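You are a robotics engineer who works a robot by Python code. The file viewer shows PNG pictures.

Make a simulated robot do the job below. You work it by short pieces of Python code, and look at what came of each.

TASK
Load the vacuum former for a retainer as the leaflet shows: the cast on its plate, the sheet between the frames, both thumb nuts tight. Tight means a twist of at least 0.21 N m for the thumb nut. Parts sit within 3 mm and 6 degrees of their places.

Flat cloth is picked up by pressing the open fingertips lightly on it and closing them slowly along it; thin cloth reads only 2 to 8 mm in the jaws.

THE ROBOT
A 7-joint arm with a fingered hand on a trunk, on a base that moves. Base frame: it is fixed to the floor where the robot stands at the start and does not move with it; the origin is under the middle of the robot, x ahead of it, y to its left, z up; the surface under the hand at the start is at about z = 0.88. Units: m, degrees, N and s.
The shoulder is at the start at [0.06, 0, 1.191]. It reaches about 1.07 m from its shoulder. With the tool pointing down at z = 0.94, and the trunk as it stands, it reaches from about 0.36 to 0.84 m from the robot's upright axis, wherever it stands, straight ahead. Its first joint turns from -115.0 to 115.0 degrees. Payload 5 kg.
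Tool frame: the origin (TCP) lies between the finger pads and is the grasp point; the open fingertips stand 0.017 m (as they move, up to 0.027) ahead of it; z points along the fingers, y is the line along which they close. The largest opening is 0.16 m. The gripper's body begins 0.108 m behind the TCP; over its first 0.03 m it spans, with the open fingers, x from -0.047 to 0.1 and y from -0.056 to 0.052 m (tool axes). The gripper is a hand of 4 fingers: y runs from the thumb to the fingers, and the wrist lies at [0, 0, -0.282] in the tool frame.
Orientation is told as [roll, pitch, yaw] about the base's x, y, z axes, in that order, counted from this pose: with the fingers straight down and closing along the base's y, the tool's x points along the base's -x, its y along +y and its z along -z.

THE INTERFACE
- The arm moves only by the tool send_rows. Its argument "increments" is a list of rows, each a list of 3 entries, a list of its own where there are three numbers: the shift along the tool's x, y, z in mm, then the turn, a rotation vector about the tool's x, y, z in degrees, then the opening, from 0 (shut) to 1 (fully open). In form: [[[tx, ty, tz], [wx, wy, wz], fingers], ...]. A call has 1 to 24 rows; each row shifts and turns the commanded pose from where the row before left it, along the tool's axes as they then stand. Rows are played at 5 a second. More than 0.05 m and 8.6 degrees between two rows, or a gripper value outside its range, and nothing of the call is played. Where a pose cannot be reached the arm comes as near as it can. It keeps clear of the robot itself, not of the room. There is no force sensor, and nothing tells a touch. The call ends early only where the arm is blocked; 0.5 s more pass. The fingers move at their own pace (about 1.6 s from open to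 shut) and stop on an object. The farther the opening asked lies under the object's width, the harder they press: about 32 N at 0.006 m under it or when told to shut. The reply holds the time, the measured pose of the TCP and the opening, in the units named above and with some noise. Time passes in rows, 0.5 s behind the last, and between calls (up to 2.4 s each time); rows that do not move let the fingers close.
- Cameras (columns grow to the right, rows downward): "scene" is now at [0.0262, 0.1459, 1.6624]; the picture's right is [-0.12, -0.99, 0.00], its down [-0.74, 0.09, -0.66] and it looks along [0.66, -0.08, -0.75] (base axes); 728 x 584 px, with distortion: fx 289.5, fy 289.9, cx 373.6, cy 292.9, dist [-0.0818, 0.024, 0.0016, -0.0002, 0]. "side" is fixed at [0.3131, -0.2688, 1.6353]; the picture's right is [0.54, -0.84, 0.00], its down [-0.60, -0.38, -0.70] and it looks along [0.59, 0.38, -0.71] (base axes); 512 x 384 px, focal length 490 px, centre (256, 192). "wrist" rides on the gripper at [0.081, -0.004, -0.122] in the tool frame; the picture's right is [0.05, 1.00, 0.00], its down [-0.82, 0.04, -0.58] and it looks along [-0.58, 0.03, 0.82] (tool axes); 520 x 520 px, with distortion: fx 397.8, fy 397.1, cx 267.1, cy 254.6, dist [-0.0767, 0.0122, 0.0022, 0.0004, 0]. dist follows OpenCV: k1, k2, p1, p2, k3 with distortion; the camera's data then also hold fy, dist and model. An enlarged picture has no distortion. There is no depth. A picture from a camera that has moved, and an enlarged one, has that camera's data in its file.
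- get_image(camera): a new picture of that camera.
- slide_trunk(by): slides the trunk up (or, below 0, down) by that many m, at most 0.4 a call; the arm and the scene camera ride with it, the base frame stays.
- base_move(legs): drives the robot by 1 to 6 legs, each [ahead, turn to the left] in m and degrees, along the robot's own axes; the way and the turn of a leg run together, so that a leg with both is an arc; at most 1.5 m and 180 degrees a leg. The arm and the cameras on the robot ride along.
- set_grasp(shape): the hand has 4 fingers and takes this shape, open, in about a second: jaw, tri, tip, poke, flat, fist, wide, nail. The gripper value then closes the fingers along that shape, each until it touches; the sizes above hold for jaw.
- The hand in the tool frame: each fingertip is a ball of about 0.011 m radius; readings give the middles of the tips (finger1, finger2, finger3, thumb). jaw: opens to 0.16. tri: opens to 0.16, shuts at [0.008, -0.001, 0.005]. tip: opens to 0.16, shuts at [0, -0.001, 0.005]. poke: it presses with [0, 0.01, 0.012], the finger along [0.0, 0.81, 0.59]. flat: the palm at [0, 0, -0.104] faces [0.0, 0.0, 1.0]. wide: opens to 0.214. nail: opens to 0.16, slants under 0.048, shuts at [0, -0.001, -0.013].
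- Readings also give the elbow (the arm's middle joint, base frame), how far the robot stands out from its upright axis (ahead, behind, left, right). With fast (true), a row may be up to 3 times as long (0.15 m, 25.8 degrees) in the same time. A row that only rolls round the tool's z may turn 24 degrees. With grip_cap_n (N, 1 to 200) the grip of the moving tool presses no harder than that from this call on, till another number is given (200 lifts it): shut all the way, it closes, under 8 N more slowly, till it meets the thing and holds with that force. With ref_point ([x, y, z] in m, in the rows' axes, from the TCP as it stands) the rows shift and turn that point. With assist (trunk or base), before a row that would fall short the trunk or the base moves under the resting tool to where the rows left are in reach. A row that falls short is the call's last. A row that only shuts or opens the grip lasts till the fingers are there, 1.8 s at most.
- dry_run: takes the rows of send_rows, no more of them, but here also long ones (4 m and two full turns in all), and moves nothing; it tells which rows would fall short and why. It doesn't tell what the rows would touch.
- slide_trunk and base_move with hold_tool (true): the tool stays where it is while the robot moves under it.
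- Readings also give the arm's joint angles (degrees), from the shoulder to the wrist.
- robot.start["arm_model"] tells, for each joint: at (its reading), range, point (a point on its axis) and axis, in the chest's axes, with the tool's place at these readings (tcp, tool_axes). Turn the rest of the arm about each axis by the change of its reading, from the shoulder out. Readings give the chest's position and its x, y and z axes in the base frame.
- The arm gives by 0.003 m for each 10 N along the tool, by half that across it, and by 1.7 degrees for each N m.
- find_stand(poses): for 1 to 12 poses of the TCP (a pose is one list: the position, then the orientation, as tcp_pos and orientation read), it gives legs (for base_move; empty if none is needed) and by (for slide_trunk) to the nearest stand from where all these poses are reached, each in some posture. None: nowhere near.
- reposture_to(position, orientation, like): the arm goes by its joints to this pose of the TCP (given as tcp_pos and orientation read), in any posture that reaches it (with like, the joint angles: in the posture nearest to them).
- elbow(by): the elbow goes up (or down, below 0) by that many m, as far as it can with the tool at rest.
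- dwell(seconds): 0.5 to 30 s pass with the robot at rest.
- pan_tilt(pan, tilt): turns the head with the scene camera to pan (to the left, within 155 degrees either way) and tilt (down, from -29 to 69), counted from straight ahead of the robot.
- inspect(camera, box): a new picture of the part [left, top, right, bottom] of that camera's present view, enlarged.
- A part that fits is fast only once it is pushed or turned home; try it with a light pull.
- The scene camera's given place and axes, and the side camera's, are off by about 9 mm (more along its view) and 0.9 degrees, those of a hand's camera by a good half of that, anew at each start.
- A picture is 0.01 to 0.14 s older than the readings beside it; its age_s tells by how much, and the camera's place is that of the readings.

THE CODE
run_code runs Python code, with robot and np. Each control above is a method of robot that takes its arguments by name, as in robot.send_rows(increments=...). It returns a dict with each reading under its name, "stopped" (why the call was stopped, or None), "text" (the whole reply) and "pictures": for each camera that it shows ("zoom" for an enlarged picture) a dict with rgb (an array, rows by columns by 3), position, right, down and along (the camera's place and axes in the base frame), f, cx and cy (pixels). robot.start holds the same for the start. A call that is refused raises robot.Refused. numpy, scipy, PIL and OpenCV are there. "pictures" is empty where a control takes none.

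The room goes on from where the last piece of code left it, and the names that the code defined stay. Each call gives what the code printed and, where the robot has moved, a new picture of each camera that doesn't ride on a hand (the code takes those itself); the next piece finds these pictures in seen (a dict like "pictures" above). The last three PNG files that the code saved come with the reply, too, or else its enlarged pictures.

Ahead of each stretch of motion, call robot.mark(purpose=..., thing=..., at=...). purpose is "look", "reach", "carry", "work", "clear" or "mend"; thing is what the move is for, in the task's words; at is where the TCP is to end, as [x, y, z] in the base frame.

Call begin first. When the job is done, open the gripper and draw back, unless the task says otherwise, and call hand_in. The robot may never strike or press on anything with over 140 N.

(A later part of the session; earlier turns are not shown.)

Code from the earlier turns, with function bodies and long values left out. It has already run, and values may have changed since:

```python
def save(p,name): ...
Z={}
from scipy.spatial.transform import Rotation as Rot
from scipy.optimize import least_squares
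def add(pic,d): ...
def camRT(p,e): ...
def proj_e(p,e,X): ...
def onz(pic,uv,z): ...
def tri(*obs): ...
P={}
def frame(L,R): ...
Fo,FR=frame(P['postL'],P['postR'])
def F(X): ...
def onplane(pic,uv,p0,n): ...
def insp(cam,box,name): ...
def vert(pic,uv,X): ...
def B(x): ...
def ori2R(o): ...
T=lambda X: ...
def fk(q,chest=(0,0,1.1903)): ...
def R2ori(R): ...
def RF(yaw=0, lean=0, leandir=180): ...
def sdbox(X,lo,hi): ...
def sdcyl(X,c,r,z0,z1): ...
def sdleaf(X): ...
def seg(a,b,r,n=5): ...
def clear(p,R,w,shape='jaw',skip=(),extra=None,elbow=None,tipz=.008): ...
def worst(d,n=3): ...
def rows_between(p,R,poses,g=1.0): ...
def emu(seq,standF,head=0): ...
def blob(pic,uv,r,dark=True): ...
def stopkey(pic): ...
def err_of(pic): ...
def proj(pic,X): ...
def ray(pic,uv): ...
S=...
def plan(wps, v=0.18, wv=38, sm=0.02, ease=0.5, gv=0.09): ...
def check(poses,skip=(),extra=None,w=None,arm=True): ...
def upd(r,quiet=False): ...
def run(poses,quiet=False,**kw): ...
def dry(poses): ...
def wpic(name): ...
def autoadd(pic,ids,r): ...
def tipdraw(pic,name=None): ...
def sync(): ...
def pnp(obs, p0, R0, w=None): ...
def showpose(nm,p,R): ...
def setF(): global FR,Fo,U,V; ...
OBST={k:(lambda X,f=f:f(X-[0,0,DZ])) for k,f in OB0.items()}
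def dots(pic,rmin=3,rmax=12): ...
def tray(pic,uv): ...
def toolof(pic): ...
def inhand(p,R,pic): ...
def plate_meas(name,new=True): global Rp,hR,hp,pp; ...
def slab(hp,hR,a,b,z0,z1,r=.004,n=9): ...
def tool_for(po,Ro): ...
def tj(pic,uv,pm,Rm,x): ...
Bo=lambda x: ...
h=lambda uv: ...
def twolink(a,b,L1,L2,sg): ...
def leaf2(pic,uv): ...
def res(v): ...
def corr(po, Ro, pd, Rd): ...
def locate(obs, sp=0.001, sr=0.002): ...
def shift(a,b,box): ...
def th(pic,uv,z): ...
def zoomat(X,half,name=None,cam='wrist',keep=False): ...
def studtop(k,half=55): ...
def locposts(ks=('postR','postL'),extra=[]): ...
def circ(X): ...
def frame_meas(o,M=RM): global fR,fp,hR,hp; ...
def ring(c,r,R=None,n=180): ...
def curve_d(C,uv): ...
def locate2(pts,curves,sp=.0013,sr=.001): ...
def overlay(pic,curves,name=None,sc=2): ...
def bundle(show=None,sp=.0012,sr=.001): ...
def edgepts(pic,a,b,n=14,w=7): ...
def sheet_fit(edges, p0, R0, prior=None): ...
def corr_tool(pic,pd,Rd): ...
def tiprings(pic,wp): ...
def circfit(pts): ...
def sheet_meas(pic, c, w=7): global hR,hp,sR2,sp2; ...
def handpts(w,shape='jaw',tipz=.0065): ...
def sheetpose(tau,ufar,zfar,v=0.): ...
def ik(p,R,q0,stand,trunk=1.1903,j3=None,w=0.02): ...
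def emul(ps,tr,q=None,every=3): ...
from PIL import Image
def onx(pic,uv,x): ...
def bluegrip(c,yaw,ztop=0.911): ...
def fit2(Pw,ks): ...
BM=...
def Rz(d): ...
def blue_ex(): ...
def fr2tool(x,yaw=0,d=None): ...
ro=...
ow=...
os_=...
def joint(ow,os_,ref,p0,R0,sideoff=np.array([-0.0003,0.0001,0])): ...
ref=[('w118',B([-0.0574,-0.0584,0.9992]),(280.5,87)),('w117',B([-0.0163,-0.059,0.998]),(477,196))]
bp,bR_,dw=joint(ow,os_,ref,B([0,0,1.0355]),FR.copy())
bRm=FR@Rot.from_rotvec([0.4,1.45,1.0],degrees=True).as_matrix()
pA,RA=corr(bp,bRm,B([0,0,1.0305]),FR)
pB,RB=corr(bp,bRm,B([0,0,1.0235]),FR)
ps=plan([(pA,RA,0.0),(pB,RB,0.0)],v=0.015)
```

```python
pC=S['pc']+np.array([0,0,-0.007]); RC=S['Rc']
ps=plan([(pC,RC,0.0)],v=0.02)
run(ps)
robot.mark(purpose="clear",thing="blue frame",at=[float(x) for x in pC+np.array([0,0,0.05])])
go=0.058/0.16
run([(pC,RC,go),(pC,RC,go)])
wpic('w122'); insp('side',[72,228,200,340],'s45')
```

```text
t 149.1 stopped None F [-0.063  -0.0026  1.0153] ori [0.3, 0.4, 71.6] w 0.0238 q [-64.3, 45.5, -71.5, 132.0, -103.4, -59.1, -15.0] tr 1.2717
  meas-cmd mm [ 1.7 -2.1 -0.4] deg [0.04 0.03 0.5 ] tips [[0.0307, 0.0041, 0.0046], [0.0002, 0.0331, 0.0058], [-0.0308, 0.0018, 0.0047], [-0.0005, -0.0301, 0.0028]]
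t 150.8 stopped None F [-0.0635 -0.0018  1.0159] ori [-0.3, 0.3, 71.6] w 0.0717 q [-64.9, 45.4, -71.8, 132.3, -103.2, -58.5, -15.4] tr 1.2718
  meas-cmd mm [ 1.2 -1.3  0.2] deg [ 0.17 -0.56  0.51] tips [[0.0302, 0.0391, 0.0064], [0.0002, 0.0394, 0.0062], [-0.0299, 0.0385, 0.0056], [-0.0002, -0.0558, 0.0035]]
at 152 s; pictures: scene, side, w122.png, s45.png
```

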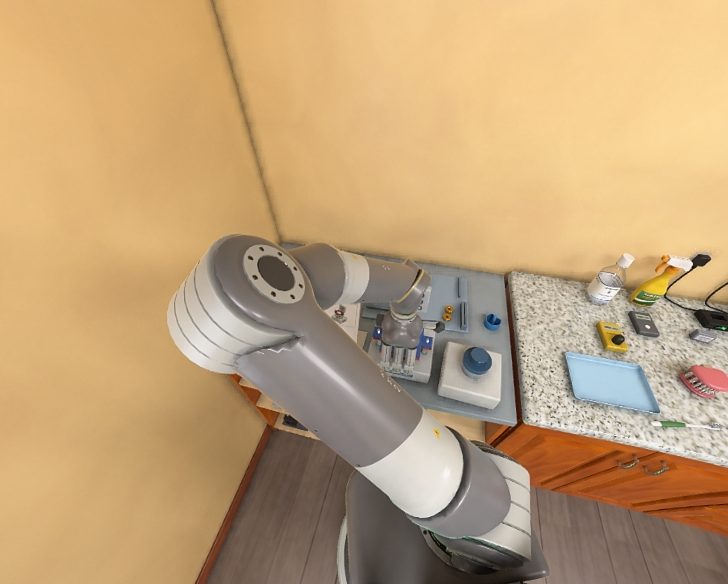

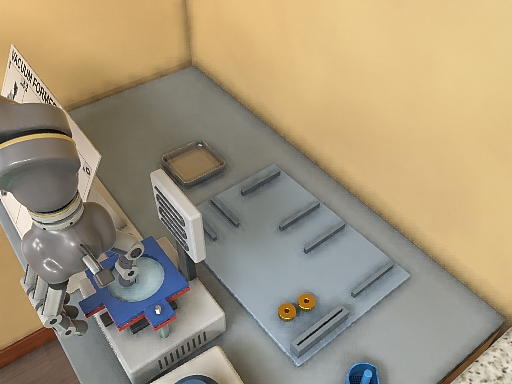

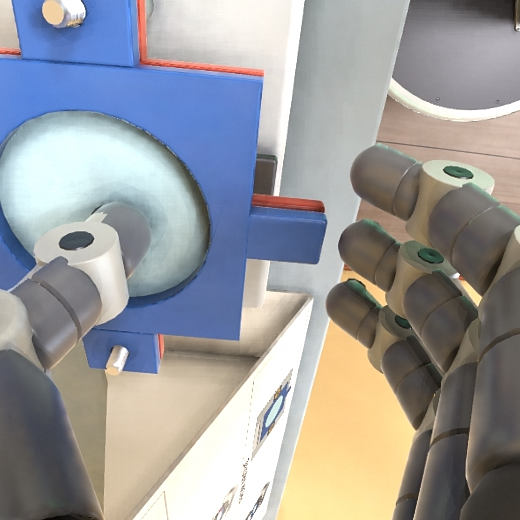

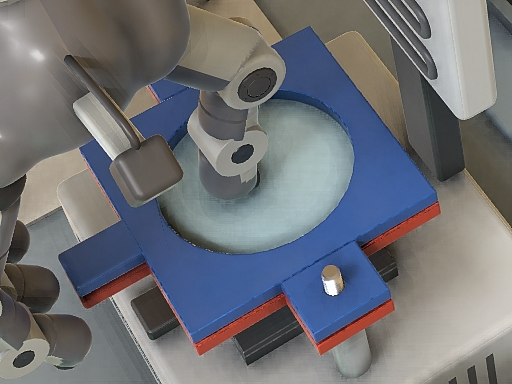

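```python
insp('side',[112,276,196,339],'s46'); insp('wrist',[10,0,110,100],'w123'); insp('wrist',[75,310,175,410],'w124')
```

```text
at 152 s; pictures: s46.png, w123.png, w124.png
```

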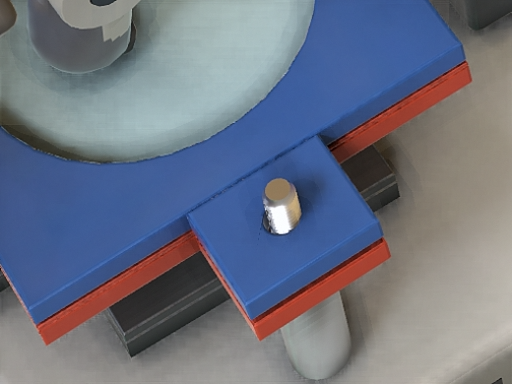

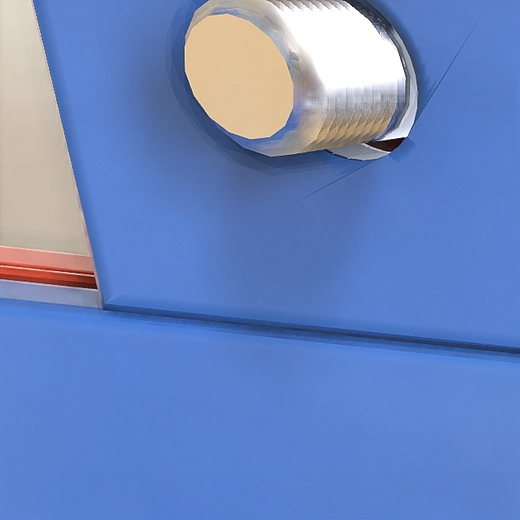

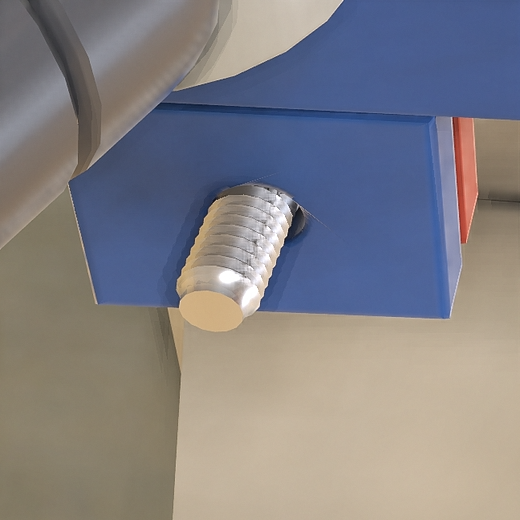

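```python
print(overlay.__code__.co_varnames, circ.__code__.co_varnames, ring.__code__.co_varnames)
from PIL import ImageDraw
def cir(c,r,n=60): t=np.linspace(0,2*np.pi,n); return np.c_[c[0]+r*np.cos(t),c[1]+r*np.sin(t),np.full(n,c[2])]
def draw(pic,curves,name,sc=2,cols=('red','lime','cyan','magenta','yellow')):
    im=Image.fromarray(Z[pic]['rgb']); im=im.resize((im.width*sc,im.height*sc),Image.LANCZOS); d=ImageDraw.Draw(im)
    for i,c in enumerate(curves):
        uv=(proj(pic,c)+0.5)*sc
        for x,y in uv: d.ellipse([x-1,y-1,x+1,y+1],fill=cols[i%len(cols)])
    im.save(name+'.png')
for pic,uvs in (('w106',((153.5,217.5),(380.5,283.5))),('s39',((324,135),(168,213)))):
    cs=[]
    for uv in uvs:
        c=onz(pic,uv,0.9055)
        cs+=[cir(c,0.015),cir(c-[0,0,0.012],0.015),cir(c-[0,0,0.016],0.015),cir(c,0.0045),cir(c-[0,0,0.014],0.015)]
    draw(pic,cs,'o_'+pic)
```

```text
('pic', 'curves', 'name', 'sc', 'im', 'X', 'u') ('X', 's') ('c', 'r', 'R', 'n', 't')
at 152 s; pictures: o_w106.png, o_s39.png
```

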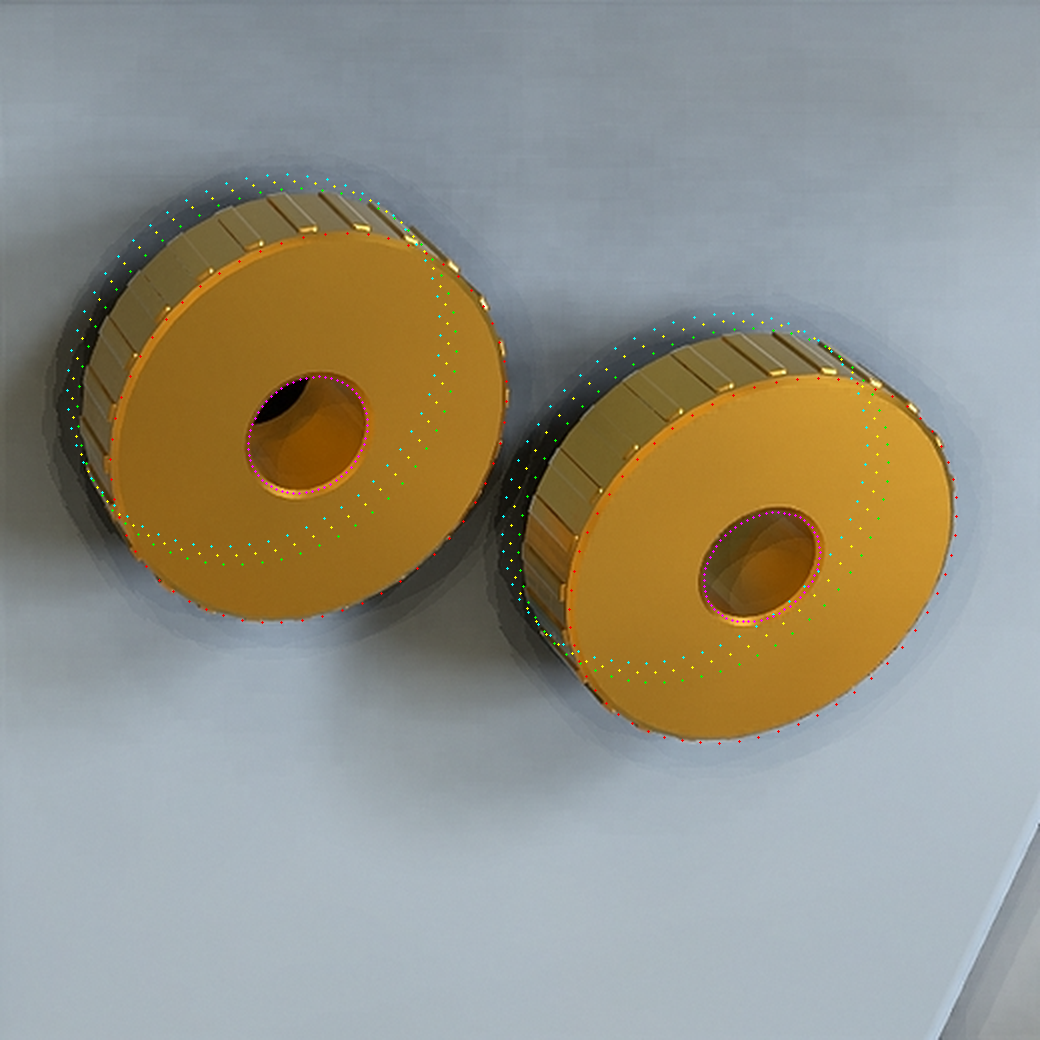

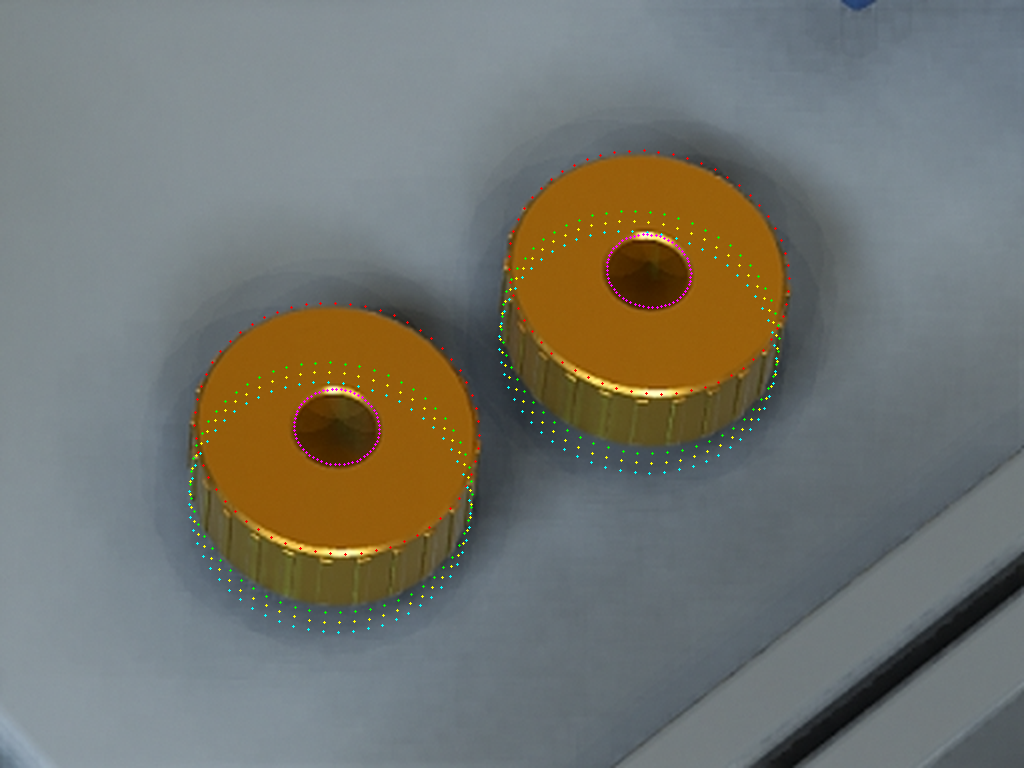

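```python
c=onz('w106',(153.5,217.5),0.9055)
draw('w106',[cir(c-[0,0,0.012],0.0042),cir(c-[0,0,0.016],0.0042),cir(c-[0,0,0.014],0.0042),cir(c,0.0045)],'o_w106b',sc=3)
Image.open('o_w106b.png').crop((330,520,600,790)).resize((810,810),Image.LANCZOS).save('o_w106b.png')
a,Ra=toolof('w122')
t=tri(('w122',(75.5,241)),('s45',(242,153))); t=t[0] if isinstance(t,tuple) else t
print('thumb distal cap',Ra.T@(t-a))
for x in (0.011,0.013,0.015):
    X_=onplane('s45',(257.5,84),a+Ra[:,0]*x,Ra[:,0]); print('mid',x,Ra.T@(X_-a))
for pic,uv in (('w115',(18,301)),('w112',(12,301)),('w108',(-3,310)),('w99',(8,308))):
    print(pic,[onx(pic,uv,x) for x in (0.012,0.014,0.016)])
for pic,uv in (('w115',(140,242)),('w112',(127,240)),('w108',(111,241)),('w122',(75.5,241))):
    print(pic,[onx(pic,uv,x) for x in (0.012,0.014)])
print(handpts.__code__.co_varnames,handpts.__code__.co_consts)
print(np.round(handpts(0.03,'jaw'),4)[::3][:70])
```

```text
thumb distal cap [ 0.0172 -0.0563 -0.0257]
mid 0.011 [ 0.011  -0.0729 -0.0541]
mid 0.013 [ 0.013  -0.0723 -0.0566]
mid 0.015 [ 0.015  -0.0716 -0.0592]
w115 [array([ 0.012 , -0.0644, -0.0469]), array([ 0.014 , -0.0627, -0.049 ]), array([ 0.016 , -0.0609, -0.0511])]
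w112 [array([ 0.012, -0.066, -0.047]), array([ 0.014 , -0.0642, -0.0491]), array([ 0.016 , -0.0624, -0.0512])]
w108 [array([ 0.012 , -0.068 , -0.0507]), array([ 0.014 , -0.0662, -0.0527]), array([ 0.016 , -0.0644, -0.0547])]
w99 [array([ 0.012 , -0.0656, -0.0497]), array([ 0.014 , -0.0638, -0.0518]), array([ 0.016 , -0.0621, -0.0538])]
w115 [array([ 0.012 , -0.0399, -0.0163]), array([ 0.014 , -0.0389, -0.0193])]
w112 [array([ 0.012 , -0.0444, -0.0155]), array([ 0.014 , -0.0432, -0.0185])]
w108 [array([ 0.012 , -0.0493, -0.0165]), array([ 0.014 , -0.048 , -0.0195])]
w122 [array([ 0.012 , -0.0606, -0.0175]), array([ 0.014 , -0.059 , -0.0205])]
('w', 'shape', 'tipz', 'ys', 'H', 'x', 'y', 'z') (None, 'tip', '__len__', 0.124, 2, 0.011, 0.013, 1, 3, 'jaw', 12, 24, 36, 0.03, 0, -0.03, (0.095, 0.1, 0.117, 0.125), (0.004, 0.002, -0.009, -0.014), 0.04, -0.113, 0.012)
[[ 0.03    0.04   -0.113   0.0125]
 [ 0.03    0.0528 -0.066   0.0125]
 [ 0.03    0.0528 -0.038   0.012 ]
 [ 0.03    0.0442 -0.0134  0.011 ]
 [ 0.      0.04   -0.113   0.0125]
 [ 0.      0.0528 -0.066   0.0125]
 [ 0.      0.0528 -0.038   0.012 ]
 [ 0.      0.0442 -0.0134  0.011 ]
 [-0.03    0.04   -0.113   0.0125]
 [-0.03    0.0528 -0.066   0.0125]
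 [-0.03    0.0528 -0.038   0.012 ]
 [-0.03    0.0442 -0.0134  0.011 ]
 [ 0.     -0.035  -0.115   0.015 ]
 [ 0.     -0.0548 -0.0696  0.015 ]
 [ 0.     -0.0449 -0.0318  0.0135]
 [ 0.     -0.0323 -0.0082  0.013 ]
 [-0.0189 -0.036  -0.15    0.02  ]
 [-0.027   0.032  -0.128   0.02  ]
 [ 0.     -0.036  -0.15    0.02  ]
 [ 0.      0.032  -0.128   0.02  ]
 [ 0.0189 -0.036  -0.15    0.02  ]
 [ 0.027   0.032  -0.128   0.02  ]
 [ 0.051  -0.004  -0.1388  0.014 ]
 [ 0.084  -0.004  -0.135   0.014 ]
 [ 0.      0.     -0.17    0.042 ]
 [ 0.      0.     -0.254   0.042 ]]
at 152 s; pictures: o_w106b.png
```

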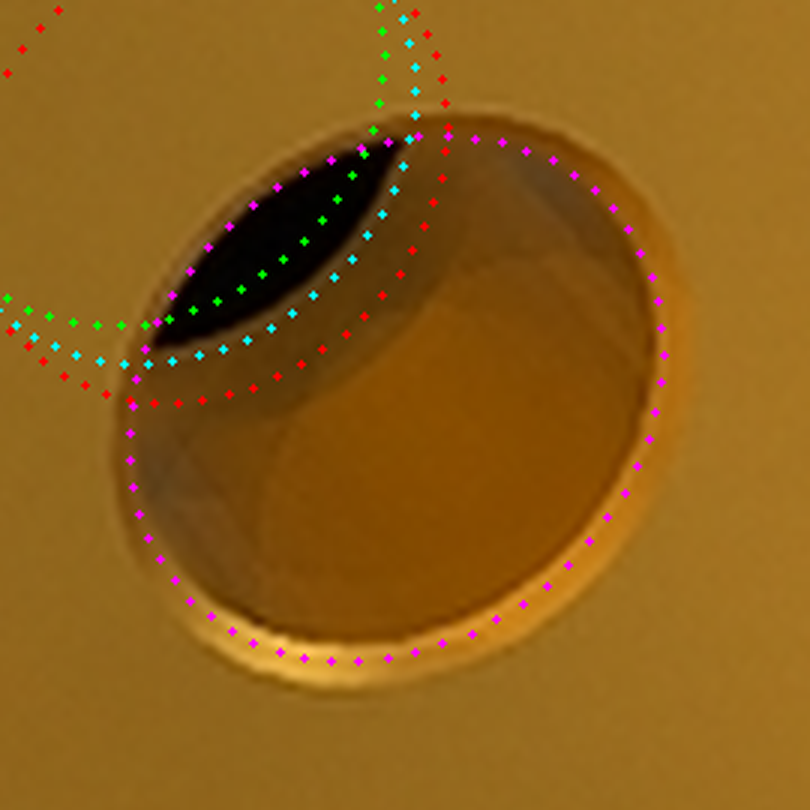

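```python
for pic,nm,uv,x0 in (('w115','f1 dist tip.0049',(356,161),0.03),('w115','f1 mid',(473,226),0.03),('w115','f3 dist tip.0018',(319,312),-0.03),('w115','f3 mid',(395,393),-0.03),('w112','f1 dist tip.0215',(408,165),0.03),('w112','f1 mid',(520,235),0.03),('w112','f3 dist .0179',(359,314),-0.03),('w112','f3 mid',(427,399),-0.03),('w108','f1 dist .036',(451,171),0.03),('w108','f2 dist .037',(424,254),0.0),('w122','f1 dist .039',(459,172),0.03)):
    print(nm,[onx(pic,uv,x0+x) for x in (0.011,0.013,0.015)])
print(np.round(handpts(0.03,'jaw'),4)[36:])
insp('side',[280,296,360,364],'s47')
```

```text
f1 dist tip.0049 [array([ 0.041,  0.026, -0.01 ]), array([ 0.043 ,  0.0247, -0.0153]), array([ 0.045 ,  0.0234, -0.0205])]
f1 mid [array([ 0.041 ,  0.0469, -0.0456]), array([ 0.043 ,  0.0446, -0.0492]), array([ 0.045 ,  0.0423, -0.0528])]
f3 dist tip.0018 [array([-0.019 ,  0.0227, -0.0116]), array([-0.017 ,  0.0222, -0.0138]), array([-0.015 ,  0.0217, -0.0159])]
f3 mid [array([-0.019 ,  0.0431, -0.0471]), array([-0.017 ,  0.0422, -0.0486]), array([-0.015 ,  0.0414, -0.05  ])]
f1 dist tip.0215 [array([ 0.041 ,  0.0419, -0.0103]), array([ 0.043 ,  0.0398, -0.0156]), array([ 0.045 ,  0.0378, -0.0208])]
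f1 mid [array([ 0.041 ,  0.057 , -0.0483]), array([ 0.043 ,  0.0542, -0.0518]), array([ 0.045 ,  0.0514, -0.0553])]
f3 dist .0179 [array([-0.019 ,  0.0381, -0.0117]), array([-0.017 ,  0.0373, -0.0139]), array([-0.015 ,  0.0365, -0.016 ])]
f3 mid [array([-0.019 ,  0.0528, -0.049 ]), array([-0.017 ,  0.0518, -0.0504]), array([-0.015 ,  0.0507, -0.0519])]
f1 dist .036 [array([ 0.041 ,  0.0545, -0.0126]), array([ 0.043 ,  0.0518, -0.0177]), array([ 0.045 ,  0.0492, -0.0229])]
f2 dist .037 [array([ 0.011 ,  0.0544, -0.0131]), array([ 0.013 ,  0.0529, -0.0161]), array([ 0.015 ,  0.0513, -0.0191])]
f1 dist .039 [array([ 0.041 ,  0.0569, -0.0129]), array([ 0.043 ,  0.0541, -0.018 ]), array([ 0.045 ,  0.0513, -0.0232])]
[[ 0.     -0.035  -0.115   0.015 ]
 [ 0.     -0.0416 -0.0999  0.015 ]
 [ 0.     -0.0482 -0.0847  0.015 ]
 [ 0.     -0.0548 -0.0696  0.015 ]
 [ 0.     -0.0613 -0.0545  0.0135]
 [ 0.     -0.0531 -0.0432  0.0135]
 [ 0.     -0.0449 -0.0318  0.0135]
 [ 0.     -0.0367 -0.0205  0.0135]
 [ 0.     -0.0367 -0.0205  0.013 ]
 [ 0.     -0.0323 -0.0082  0.013 ]
 [ 0.     -0.028   0.004   0.013 ]
 [-0.0189 -0.036  -0.128   0.02  ]
 [-0.0189 -0.036  -0.15    0.02  ]
 [-0.027  -0.002  -0.128   0.02  ]
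 [-0.027  -0.002  -0.15    0.02  ]
 [-0.027   0.032  -0.128   0.02  ]
 [-0.027   0.032  -0.15    0.02  ]
 [ 0.     -0.036  -0.128   0.02  ]
 [ 0.     -0.036  -0.15    0.02  ]
 [ 0.     -0.002  -0.128   0.02  ]
 [ 0.     -0.002  -0.15    0.02  ]
 [ 0.      0.032  -0.128   0.02  ]
 [ 0.      0.032  -0.15    0.02  ]
 [ 0.0189 -0.036  -0.128   0.02  ]
 [ 0.0189 -0.036  -0.15    0.02  ]
 [ 0.027  -0.002  -0.128   0.02  ]
 [ 0.027  -0.002  -0.15    0.02  ]
 [ 0.027   0.032  -0.128   0.02  ]
 [ 0.027   0.032  -0.15    0.02  ]
 [ 0.04   -0.004  -0.14    0.014 ]
 [ 0.051  -0.004  -0.1388  0.014 ]
 [ 0.062  -0.004  -0.1375  0.014 ]
 [ 0.073  -0.004  -0.1362  0.014 ]
 [ 0.084  -0.004  -0.135   0.014 ]
 [ 0.083  -0.004  -0.127   0.016 ]
 [ 0.086  -0.004  -0.145   0.016 ]
 [ 0.      0.     -0.17    0.042 ]
 [ 0.      0.     -0.198   0.042 ]
 [ 0.      0.     -0.226   0.042 ]
 [ 0.      0.     -0.254   0.042 ]
 [ 0.      0.     -0.282   0.042 ]
 [ 0.      0.     -0.282   0.055 ]]
at 152 s; pictures: s47.png
```

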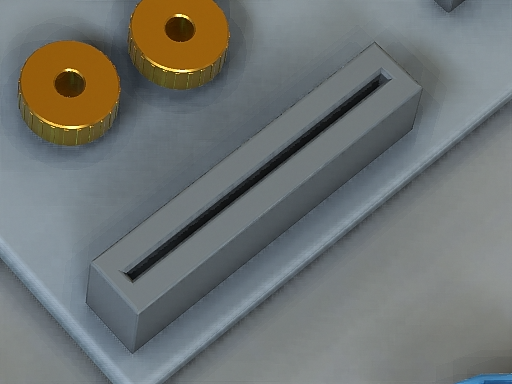

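```python
for uv in ((90,264),(138,314),(376,42),(422,90)): print(np.round(F(onz('s47',uv,0.9135)),4))
def capsule(a,b,r,n=4): return [list(np.array(a)+(np.array(b)-np.array(a))*t)+[r] for t in np.linspace(0,1,n)]
def disc(c,r,hw):
    return [[c[0]+s*(hw-0.002),c[1]+(r-0.002)*np.cos(t),c[2]+(r-0.002)*np.sin(t),0.002] for s in (-1,0,1) for t in np.linspace(0,2*np.pi,12,endpoint=False)]
def fing(x,t):
    T=[0.0018,0.018,0.037,0.06,0.091,0.124]
    tz=np.interp(t,[0,0.095,0.1,0.117,0.125],[0.006,0.005,0.002,-0.009,-0.015])
    d=(x,np.interp(t,T,[0.0222,0.0373,0.0529,0.069,0.088,0.108]),np.interp(t,T,[-0.014,-0.014,-0.016,-0.019,-0.022,-0.037]))
    m=(x,np.interp(t,T,[0.0422,0.0518,0.0625,0.069,0.076,0.085]),np.interp(t,T,[-0.049,-0.0505,-0.054,-0.058,-0.061,-0.07]))
    k=(x,0.04,-0.108)
    return capsule((x,t,tz),d,0.011)+capsule(d,m,0.0115)+capsule(m,k,0.0125,5)+disc(d,0.012,0.013)+disc(m,0.013,0.013)
def thumb(t):
    T=[0.013,0.026,0.034,0.040,0.0558,0.093]
    d=(0,-np.interp(t,T,[0.025,0.036,0.0432,0.048,0.059,0.088]),np.interp(t,T,[-0.017,-0.0185,-0.0185,-0.0195,-0.0205,-0.022]))
    m=(0,-np.interp(t,T,[0.055,0.061,0.0642,0.0662,0.072,0.082]),np.interp(t,T,[-0.047,-0.049,-0.050,-0.0527,-0.058,-0.064]))
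    return capsule((0,-t,0.004),d,0.013)+capsule(d,m,0.0135)+capsule(m,(0,-0.035,-0.112),0.015,5)+disc(d,0.0135,0.0145)+disc(m,0.0145,0.0155)
BODY=handpts(0.03,'jaw')[47:]
def hand2(tf,tt,to): return np.vstack([np.array(fing(0,tf)+fing(0.03,to)+fing(-0.03,to)+thumb(tt)),BODY])
OBST['holder']=lambda Y: sdbox(Y,(0.158,-0.214,0.8),(0.277,-0.190,0.9135))
OBST['blue']=lambda Y: np.minimum(np.minimum(sdbox(Y,(-0.059,-0.059,0.991),(0.059,0.059,1.006)),sdbox(Y,(-0.018,-0.089,0.991),(0.018,0.089,1.006))),sdbox(Y,(-0.0895,-0.011,0.991),(0,0.011,1.006)))
def clr(p,R,H,keys,obs=None):
    Y=(p+H[:,:3]@R.T-B([0,0,0]))@FR; O=dict(OBST); O.update(obs or {})
    return {k:float((O[k](Y)-H[:,3]).min()) for k in keys}
print(F(B([0.1,0.2,0.9])),(B([0.1,0.2,0.9])-B([0,0,0]))@FR)
NN=np.array([0.1935,-0.1382]); NF=np.array([0.2326,-0.1433])
for nm,c,o in (('N',NN,NF),('F',NF,NN)):
    ob={'other':lambda Y,o=o: sdcyl(Y,o,0.015,0.8,0.9055)}
    for yaw in range(-70,200,10):
        R=RF(yaw); p=B([c[0],c[1],0.9065])
        a_=clr(p,R,hand2(0.031,0.033,0.031),['holder','other','heater','former','cup'],ob); b_=min(clr(p,R,hand2(0.025,0.027,t),['other'],ob)['other'] for t in (0.02,0.011,0.003))
        if min(a_.values())>-0.001: print(nm,yaw,{k:round(v*1000) for k,v in a_.items()},'shut outer',round(b_*1000))
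```

```text
[ 0.1582 -0.1896  0.9135]
[ 0.1595 -0.2091  0.9135]
[ 0.2725 -0.185   0.9135]
[ 0.2723 -0.2049  0.9135]
[0.1 0.2 0.9] [0.1 0.2 0.9]
N -10 {'holder': 1, 'other': 5, 'heater': 52, 'former': 60, 'cup': 48} shut outer -16
N 0 {'holder': 0, 'other': 11, 'heater': 64, 'former': 52, 'cup': 48} shut outer -14
N 10 {'holder': 1, 'other': 15, 'heater': 63, 'former': 43, 'cup': 48} shut outer -9
N 20 {'holder': 1, 'other': 10, 'heater': 64, 'former': 34, 'cup': 48} shut outer -4
N 30 {'holder': 2, 'other': 5, 'heater': 66, 'former': 26, 'cup': 53} shut outer 1
F -50 {'holder': 4, 'other': 2, 'heater': 65, 'former': 103, 'cup': 61} shut outer 1
F -40 {'holder': 0, 'other': 7, 'heater': 59, 'former': 98, 'cup': 52} shut outer -2
F -30 {'holder': 0, 'other': 13, 'heater': 58, 'former': 94, 'cup': 46} shut outer -7
at 152 s; pictures: none, as the robot has not moved
```

```python
def sdhold(Y):
    q=Y.copy(); c=np.array([0.2155,-0.197]); a=np.radians(2.2)
    d=Y[:,:2]-c; q[:,0]=d[:,0]*np.cos(a)+d[:,1]*np.sin(a); q[:,1]=-d[:,0]*np.sin(a)+d[:,1]*np.cos(a)
    return sdbox(q,(-0.058,-0.0105,0.8),(0.058,0.0105,0.9135))
OBST['holder']=sdhold
KS=['holder','other','heater','former','cup','pot','column']
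for nm,c,o in (('N',NN,NF),('F alone',NF,np.array([1,1]))):
    ob={'other':lambda Y,o=o: sdcyl(Y,o,0.015,0.8,0.9055)}
    for yaw in range(-30,200,10):
        R=RF(yaw); p=B([c[0],c[1],0.9065])
        a_=clr(p,R,hand2(0.031,0.033,0.124),KS,ob); b_=clr(p,R,hand2(0.025,0.027,0.095),KS,ob)
        m={k:min(a_[k],b_[k]) for k in KS}
        if min(m.values())>0.001: print(nm,yaw,{k:round(v*1000) for k,v in m.items() if v<0.02})
def rng(post,shape,y0,lean,z=1.022,marg=0.004,tilt=0,show=False):
    out=[]
    for yaw in range(-120,241,4):
        R=RF(yaw)@Rot.from_rotvec([tilt,0,0],degrees=True).as_matrix()@Rot.from_rotvec([0,lean,0],degrees=True).as_matrix()
        p=B([0,post,z-0.005])-R@np.array([0,-y0,0.005])
        m={}
        for tf,tt in ((0.024-y0,0.026+y0),(0.031+y0,0.034+y0)):
            H=hand2(tf,tt,0.124 if shape=='tip' else tf)
            c=clr(p,R,H,['heater','coil','leaf','pot','column'])
            for k in c: m[k]=min(m.get(k,9),c[k])
        out.append((yaw,min(m.values()),min(m,key=m.get)))
    seg=[];cur=None
    for y,v,k in out:
        if v>marg: cur=[y,y] if cur is None else [cur[0],y]
        elif cur: seg.append(tuple(cur)); cur=None
    if cur: seg.append(tuple(cur))
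    if show: print([(y,round(v*1000),k) for y,v,k in out if -60<=y<=200])
    return seg
for post in (-0.074,0.074):
    for shape in ('jaw','tip'):
        for y0 in (0,0.006,0.012):
            print(post,shape,y0,[(lean,rng(post,shape,y0,lean)) for lean in ((0,) if shape=='jaw' else (-20,-10,0,10,20))])
```

```text
N 130 {'holder': 5, 'other': 1, 'pot': 8}
F alone 60 {'holder': 5, 'former': 2}
F alone 70 {'holder': 11, 'former': 17}
F alone 80 {'holder': 19, 'former': 7}
F alone 90 {'holder': 12, 'former': 4}
-0.074 jaw 0 [(0, [(-120, -120), (-20, 84), (136, 172), (228, 240)])]
-0.074 jaw 0.006 [(0, [(-120, -120), (-16, 84), (132, 176), (232, 240)])]
-0.074 jaw 0.012 [(0, [(-120, -120), (-16, 84), (96, 96), (104, 108), (116, 180), (236, 240)])]
-0.074 tip 0 [(-20, [(-16, 96)]), (-10, [(-12, 92)]), (0, [(-120, -120), (-12, 84), (136, 136), (228, 240)]), (10, [(-120, -108), (4, 8), (16, 36), (68, 76), (128, 140), (204, 240)]), (20, [(-120, -100), (120, 144), (208, 240)])]
-0.074 tip 0.006 [(-20, [(-16, 100)]), (-10, [(-12, 92)]), (0, [(-120, -120), (-8, 84), (132, 136), (232, 240)]), (10, [(-120, -104), (12, 40), (52, 76), (120, 140), (204, 240)]), (20, [(-120, -96), (112, 144), (208, 240)])]
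-0.074 tip 0.012 [(-20, [(-16, 108)]), (-10, [(-12, 104), (136, 136)]), (0, [(-120, -120), (-8, 84), (96, 96), (104, 108), (116, 136), (236, 240)]), (10, [(-120, -104), (8, 76), (100, 140), (212, 240)]), (20, [(-120, -96), (100, 144), (208, 240)])]
0.074 jaw 0 [(0, [(96, 124)])]
0.074 jaw 0.006 [(0, [(96, 128)])]
0.074 jaw 0.012 [(0, [(84, 84), (96, 132)])]
0.074 tip 0 [(-20, [(36, 60)]), (-10, [(40, 52), (104, 112)]), (0, [(44, 44), (96, 124)]), (10, []), (20, [])]
0.074 tip 0.006 [(-20, [(44, 68)]), (-10, [(48, 60), (104, 120)]), (0, [(48, 48), (96, 128)]), (10, [(120, 128)]), (20, [])]
0.074 tip 0.012 [(-20, [(48, 80)]), (-10, [(48, 80), (104, 120)]), (0, [(48, 64), (72, 76), (84, 84), (96, 132)]), (10, [(112, 128)]), (20, [])]
at 152 s; pictures: none, as the robot has not moved
```

```python
ob={'other':lambda Y: sdcyl(Y,NF,0.015,0.8,0.9055),'own':lambda Y: sdcyl(Y,NN,0.015,0.8,0.9055)}
best=[]
for yaw in range(16,46,2):
  for w in (0.036,0.038,0.040):
    for dy in (0,0.0005,0.001,0.0015,0.002,0.003):
      for dx in (-0.002,-0.001,0,0.001,0.002):
        R=RF(yaw); p=B([NN[0],NN[1],0.9063])+R@np.array([dx,dy+0.001,0])
        c=clr(p,R,hand2(w/2+0.011,w/2+0.013,w/2+0.011),['holder','other','own'],ob)
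        so=min(clr(p,R,np.array(fing(0.03,t)+fing(-0.03,t)),['other'],ob)['other'] for t in (0.011,0.003))
        best.append((min(c.values()),yaw,w,dy,dx,{k:round(v*1000,1) for k,v in c.items()},round(so*1000,1)))
best.sort(key=lambda t:-t[0])
for b in best[:12]: print(b)
print([b for b in best if b[4]==0][:5])
ob2=dict(ob)
for yaw in range(126,150,2):
    R=RF(yaw); p=B([NN[0],NN[1],0.9063])+R@np.array([0,0.001,0])
    print(yaw,{k:round(v*1000,1) for k,v in clr(p,R,hand2(0.031,0.033,0.124),['holder','other','own','pot','former','heater'],ob).items()})
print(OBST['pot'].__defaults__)
```

```text
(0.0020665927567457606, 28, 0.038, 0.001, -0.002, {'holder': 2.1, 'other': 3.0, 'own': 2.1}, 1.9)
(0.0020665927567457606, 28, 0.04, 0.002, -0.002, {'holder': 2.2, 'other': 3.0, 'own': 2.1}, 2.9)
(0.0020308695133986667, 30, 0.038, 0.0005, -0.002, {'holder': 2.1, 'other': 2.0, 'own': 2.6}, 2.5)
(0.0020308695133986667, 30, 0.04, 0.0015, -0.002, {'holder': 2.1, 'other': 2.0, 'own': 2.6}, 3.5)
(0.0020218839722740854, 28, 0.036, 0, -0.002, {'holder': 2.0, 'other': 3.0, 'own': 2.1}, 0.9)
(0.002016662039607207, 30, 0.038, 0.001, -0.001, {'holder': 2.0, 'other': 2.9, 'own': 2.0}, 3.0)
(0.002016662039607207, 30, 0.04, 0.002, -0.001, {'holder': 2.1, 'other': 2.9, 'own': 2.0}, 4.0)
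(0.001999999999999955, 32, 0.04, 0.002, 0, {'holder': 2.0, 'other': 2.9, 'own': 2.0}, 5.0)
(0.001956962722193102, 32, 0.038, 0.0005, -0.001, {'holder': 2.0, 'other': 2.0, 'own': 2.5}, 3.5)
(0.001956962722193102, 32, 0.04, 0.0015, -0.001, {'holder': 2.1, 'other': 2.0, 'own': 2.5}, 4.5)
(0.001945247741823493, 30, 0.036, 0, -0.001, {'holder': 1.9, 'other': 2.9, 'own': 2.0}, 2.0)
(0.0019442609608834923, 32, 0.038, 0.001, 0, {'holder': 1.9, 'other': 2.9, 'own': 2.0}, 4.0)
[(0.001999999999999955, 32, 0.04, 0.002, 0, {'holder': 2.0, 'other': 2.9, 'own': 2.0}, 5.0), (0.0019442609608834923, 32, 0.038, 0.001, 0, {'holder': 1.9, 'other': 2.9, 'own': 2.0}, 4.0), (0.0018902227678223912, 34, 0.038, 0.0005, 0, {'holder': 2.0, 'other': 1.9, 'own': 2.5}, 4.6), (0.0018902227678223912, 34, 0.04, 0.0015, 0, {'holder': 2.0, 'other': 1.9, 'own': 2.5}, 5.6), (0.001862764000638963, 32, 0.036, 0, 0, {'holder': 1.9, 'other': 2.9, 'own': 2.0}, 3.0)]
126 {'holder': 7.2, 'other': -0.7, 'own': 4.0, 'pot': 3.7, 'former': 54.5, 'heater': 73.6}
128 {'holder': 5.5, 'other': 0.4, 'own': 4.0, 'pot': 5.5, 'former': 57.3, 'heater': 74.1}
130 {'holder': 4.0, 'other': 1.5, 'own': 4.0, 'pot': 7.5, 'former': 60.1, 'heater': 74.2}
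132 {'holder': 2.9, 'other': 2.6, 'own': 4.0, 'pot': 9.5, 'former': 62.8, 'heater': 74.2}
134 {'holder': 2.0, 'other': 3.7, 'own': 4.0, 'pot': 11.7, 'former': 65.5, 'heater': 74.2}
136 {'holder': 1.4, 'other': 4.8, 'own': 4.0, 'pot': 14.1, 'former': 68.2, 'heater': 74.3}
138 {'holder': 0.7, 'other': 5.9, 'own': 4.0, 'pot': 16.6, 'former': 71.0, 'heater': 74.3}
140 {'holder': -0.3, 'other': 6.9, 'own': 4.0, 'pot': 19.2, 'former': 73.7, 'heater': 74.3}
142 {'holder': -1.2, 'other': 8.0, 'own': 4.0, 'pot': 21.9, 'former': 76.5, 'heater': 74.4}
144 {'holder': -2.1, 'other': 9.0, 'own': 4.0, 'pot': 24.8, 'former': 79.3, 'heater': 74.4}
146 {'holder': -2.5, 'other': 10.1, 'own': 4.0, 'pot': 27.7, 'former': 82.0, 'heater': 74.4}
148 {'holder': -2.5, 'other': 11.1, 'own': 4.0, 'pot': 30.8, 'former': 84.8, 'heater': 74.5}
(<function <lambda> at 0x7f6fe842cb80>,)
at 152 s; pictures: none, as the robot has not moved
```

```python
def handpts(w,shape='jaw',tipz=0.008):
    return hand2(w/2+0.011,w/2+0.013,0.124 if shape=='tip' else w/2+0.011)
OBST['nutF']=lambda Y: sdcyl(Y,NF,0.015,0.8,0.9055)
gn=0.039/0.16
Rn1=RF(32); pn1=B([NN[0],NN[1],0.9063])+Rn1@np.array([0,0.0025,0])
wps=[(S['pc']+np.array([0,0,0.035]),S['Rc'],S['g']),(B([-0.055,-0.07,1.075]),RF(86),0.045/0.16),(B([-0.01,-0.165,1.085]),RF(72),gn),(B([0.125,-0.175,1.04]),RF(46),gn),(pn1+np.array([-0.004,-0.003,0.06]),Rn1,gn),(pn1+np.array([0,0,0.028]),Rn1,gn)]
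ps=plan(wps,v=0.17)
check(ps,skip=['red','cast','plate'])
print([round(clear(p,R,g*0.16,'jaw')['blue']*1000) for p,R,g in ps[:8]])
_=emul(ps,S['tr'])
```

```text
18 rows; clear blue:-3 holder:16 nutF:16 pot:24 table:28 | ik err 0.0 [-18.  69. -58.  89. -95. -72.  41.]
[-3, 11, 30, 43, 51, 57, 66, 64]
2 [-0.062 -0.019  1.053] [ -67.   43.  -78.  132. -108.  -63.  -11.] 0.0
5 [-0.038 -0.106  1.079] [ -57.   41.  -83.  131. -110.  -66.  -12.] 0.0
8 [ 0.02  -0.166  1.075] [ -40.   45.  -77.  123. -107.  -70.   -4.] 0.0
11 [ 0.109 -0.172  1.043] [ -27.   54.  -68.  107. -102.  -74.   18.] 0.0
14 [ 0.175 -0.148  0.98 ] [-20.  64. -61.  93. -97. -74.  37.] 0.0
17 [ 0.192 -0.136  0.934] [-18.  69. -58.  89. -95. -72.  41.] 0.0
at 152 s; pictures: none, as the robot has not moved
```

```python
robot.mark(purpose="reach",thing="thumb nut",at=[float(x) for x in pn1])
run(ps,grip_cap_n=200)
wpic('w125')
```

```text
t 155.9 stopped None F [ 0.193  -0.1366  0.9337] ori [0.3, 0.2, 11.1] w 0.0396 q [-17.9, 69.0, -58.0, 88.3, -95.1, -72.4, 41.2] tr 1.2718
  meas-cmd mm [ 0.8 -0.5 -0.6] deg [0.15 0.33 0.08] tips [[0.0306, 0.031, 0.0072], [0.0001, 0.0311, 0.0064], [-0.0296, 0.0311, 0.0062], [0.0002, -0.0332, 0.0044]]
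at 156 s; pictures: scene, side, w125.png
```

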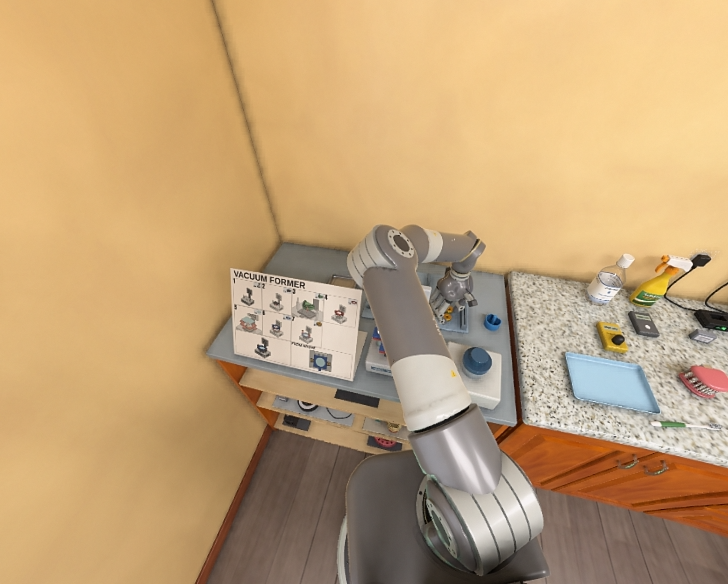

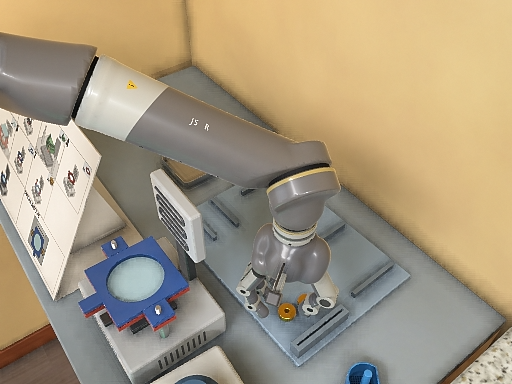

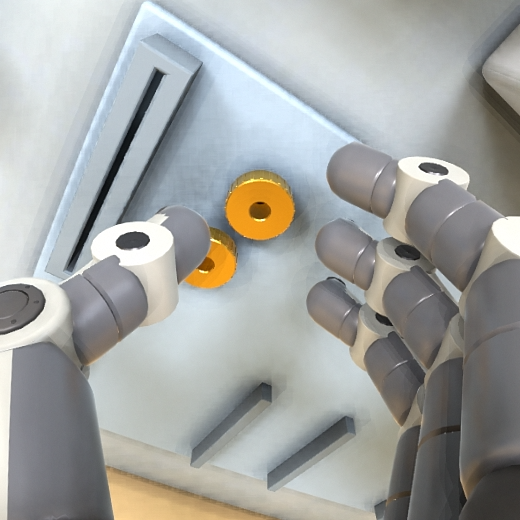

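```python
insp('wrist',[210,155,310,255],'w126'); insp('side',[266,284,330,332],'s48'); insp('side',[72,228,200,340],'s49')
```

```text
at 156 s; pictures: w126.png, s48.png, s49.png
```

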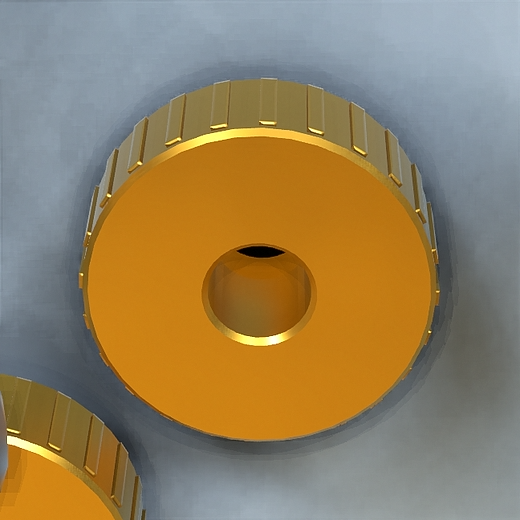

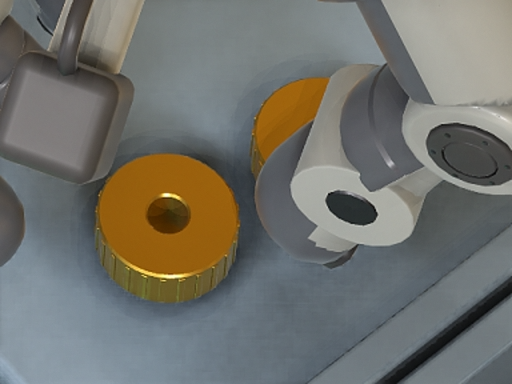

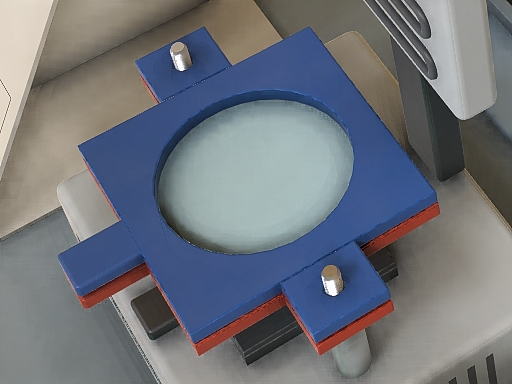

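```python
from scipy.ndimage import map_coordinates, gaussian_filter
def circ3(c,n,r,N=48):
    n=n/np.linalg.norm(n); e1=np.cross(n,[1,0,0]); e1/=np.linalg.norm(e1); e2=np.cross(n,e1); t=np.linspace(0,2*np.pi,N,endpoint=False)
    return c+r*(np.outer(np.cos(t),e1)+np.outer(np.sin(t),e2))
def facepts(pic,c,n,r0,r1,thr=14,N=60):
    """walk from radius r0 to r1 on the top face; first place where the colour leaves the face's"""
    im=gaussian_filter(Z[pic]['rgb'].astype(float),(0.7,0.7,0)); A=proj(pic,circ3(c,n,r0,N)); B_=proj(pic,circ3(c,n,r1,N)); out=[]
    for a,b in zip(A,B_):
        L=np.linalg.norm(b-a); t=np.linspace(0,1,max(int(L*3),8)); uv=a+np.outer(t,b-a)
        if uv.min()<1 or uv[:,0].max()>im.shape[1]-2 or uv[:,1].max()>im.shape[0]-2: continue
        col=np.stack([map_coordinates(im[...,k],[uv[:,1],uv[:,0]],order=1) for k in range(3)],1)
        c0=col[:4].mean(0)
        if not(c0[0]>1.15*c0[1] and c0[1]>1.6*c0[2]): continue
        d=np.linalg.norm(col-c0,axis=1); i=np.argmax(d>thr)
        if d[i]>thr and i>4:
            j=min(i+6,len(d)-1); g=np.linalg.norm(np.diff(col[max(i-3,0):j+1],axis=0),axis=1); k=max(i-3,0)+np.argmax(g)
            out.append((uv[k]+uv[k+1])/2)
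    return np.array(out)
def rays(pic,uv):
    Pz=np.array([onz(pic,u,0.5) for u in uv]); P1=np.array([onz(pic,u,0.6) for u in uv]); d=Pz-P1; d/=np.linalg.norm(d,axis=1)[:,None]
    return P1,d
RT,RH=0.0142,0.0049
def nutfit(pics,c0,n0=np.array([0,0,1.]),free_n=False,free_r=False,zprior=None,show=None,it=2,hole=True):
    c=c0.copy(); n=n0.copy(); rt,rh=RT,RH
    for k_ in range(it):
        D=[]
        for pic in pics:
            m=0.0022 if k_==0 else 0.0011
            E=facepts(pic,c,n,rt-m,rt+m); 
            if len(E): D.append((pic,E,rays(pic,E),0))
            if hole:
                E=facepts(pic,c,n,rh+m,rh-m,N=30)
                if len(E): D.append((pic,E,rays(pic,E),1))
        def un(x):
            nn=n+np.array([x[3],x[4],0])/0.015 if free_n else n
            return c+x[:3],nn/np.linalg.norm(nn),(rt+x[5] if free_r else rt),(rh+x[6] if free_r else rh)
        def res(x):
            cc,nn,a,b=un(x); o=[]
            for pic,E,(P1,d),w in D:
                X_=P1+d*(((cc-P1)@nn)/(d@nn))[:,None]; o+=list((np.linalg.norm(X_-cc,axis=1)-(b if w else a))*1e4)
            o+=list(x[3:]*10)
            if zprior is not None: o.append((cc[2]-zprior)*1e5)
            return np.array(o)
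        s=least_squares(res,np.zeros(7),x_scale=1e-3,loss='cauchy',f_scale=0.7); c,n,rt,rh=un(s.x)
    print('nut',np.round(F(c),5),'tilt(F)',np.round(np.degrees(FR.T@n)[:2],1),'r',round(rt,5),round(rh,5),'n',[len(d[1]) for d in D],'med res mm',round(np.median(np.abs(s.fun))/10,3))
    if show:
        pic=pics[0]; im=Image.fromarray(Z[pic]['rgb']).resize((Z[pic]['rgb'].shape[1]*2,Z[pic]['rgb'].shape[0]*2),Image.LANCZOS); d=ImageDraw.Draw(im)
        for p_,E,_,w in D:
            if p_==pic:
                for x,y in (E+0.5)*2: d.ellipse([x-2,y-2,x+2,y+2],outline='red')
        for r in (rt,rh):
            for x,y in (proj(pic,circ3(c,n,r,90))+0.5)*2: d.ellipse([x-1,y-1,x+1,y+1],fill='blue')
        im.save(show+'.png')
    return c,n,rt,rh
c0=onz('w126',(259.5,294),0.9055); print(F(c0))
c1,_,rt,rh=nutfit(['w126'],c0,free_r=True,zprior=0.9055,show='nf1')
nutfit(['w106'],onz('w106',(380.5,283.5),0.9055),free_r=True,zprior=0.9055)
nutfit(['s48'],onz('s48',(168,213),0.9055),free_r=True,zprior=0.9055)
nutfit(['w126','s48'],c0,free_r=True)
nutfit(['w126'],c0,free_r=True,zprior=0.9055,free_n=True)
a,Ra=toolof('w126'); print(F(a),F(S['pc']),F(S['pm']))
```

```text
[ 0.1935 -0.1376  0.9055]
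nut [ 0.1936 -0.1376  0.9055] tilt(F) [0. 0.] r 0.01439 0.00486 n [60, 30] med res mm 0.014
nut [ 0.1935 -0.1382  0.9055] tilt(F) [0. 0.] r 0.0146 0.00489 n [60, 30] med res mm 0.044
nut [ 0.1933 -0.1378  0.9055] tilt(F) [0. 0.] r 0.01454 0.00478 n [60, 30] med res mm 0.066
nut [ 0.1948 -0.1368  0.9028] tilt(F) [0. 0.] r 0.01465 0.00494 n [60, 30, 53, 30] med res mm 0.037
nut [ 0.1936 -0.1376  0.9055] tilt(F) [-0.1 -0. ] r 0.01439 0.00485 n [60, 30] med res mm 0.014
[ 0.1935 -0.1359  0.9345] [ 0.1922 -0.1361  0.9343] [ 0.193  -0.1366  0.9337]
at 156 s; pictures: nf1.png
```

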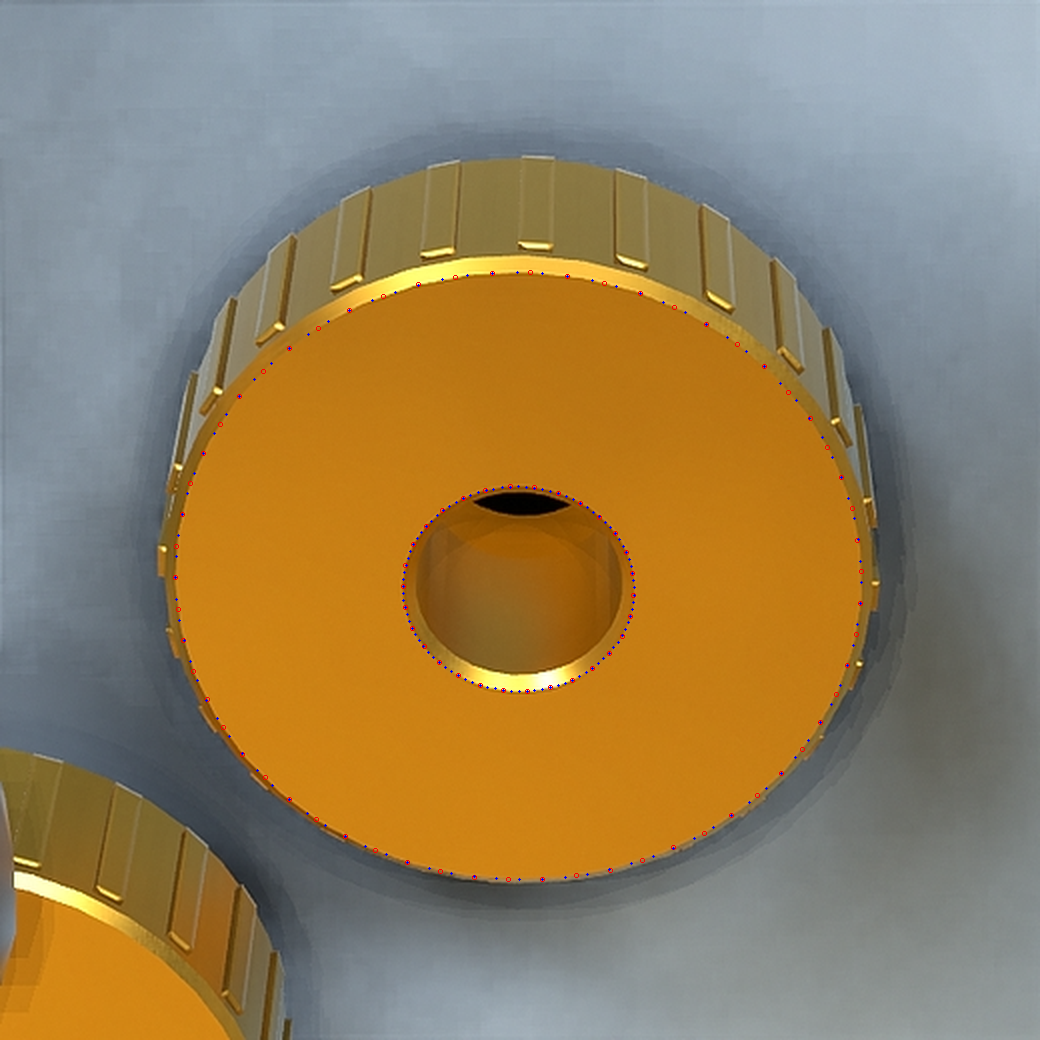

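```python
RT,RH=0.0144,0.00486
def Rx(d): return Rot.from_rotvec([d,0,0],degrees=True).as_matrix()
def Ry(d): return Rot.from_rotvec([0,d,0],degrees=True).as_matrix()
Rn1=RF(32)@Rx(-1.5); print('thumb tip dz',(Rn1@np.array([0,-0.033,0]))[2])
if (Rn1@np.array([0,-0.033,0]))[2]>0: Rn1=RF(32)@Rx(1.5); print('flipped')
pn1=np.array([c1[0],c1[1],0.9074])+RF(32)@np.array([0,0.0022,0])
pc_,Rc_=corr_tool('w126',pn1,Rn1); print(F(pc_))
ps=plan([(pc_+np.array([0,0,0.019]),Rc_,gn),(pc_,Rc_,gn)],v=0.035)
run(ps)
wpic('w127'); insp('wrist',[190,165,340,315],'w128')
c2,n2,_,_=nutfit(['w128'],c1,free_n=True); a,Ra=toolof('w128'); print('nut in tool',np.round(Ra.T@(c2-a),4),F(a))
```

```text
thumb tip dz -0.0008638392941598141
[ 0.1912 -0.1358  0.9072]
t 157.4 stopped None F [ 0.1925 -0.1373  0.9074] ori [1.2, -0.2, 11.1] w 0.0397 q [-16.5, 71.0, -56.1, 87.5, -93.7, -70.8, 39.5] tr 1.2718
  meas-cmd mm [ 1.3 -1.5  0.2] deg [0.07 0.03 0.17] tips [[0.0306, 0.031, 0.0072], [0.0001, 0.0311, 0.0064], [-0.0296, 0.0311, 0.0062], [0.0002, -0.0332, 0.0044]]
nut [ 0.1932 -0.1383  0.9051] tilt(F) [-0.1  0.1] r 0.0144 0.00486 n [60, 30] med res mm 0.02
nut in tool [ 0.0001 -0.0017  0.0036] [ 0.1924 -0.1368  0.9087]
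at 157 s; pictures: scene, side, w127.png, w128.png
```

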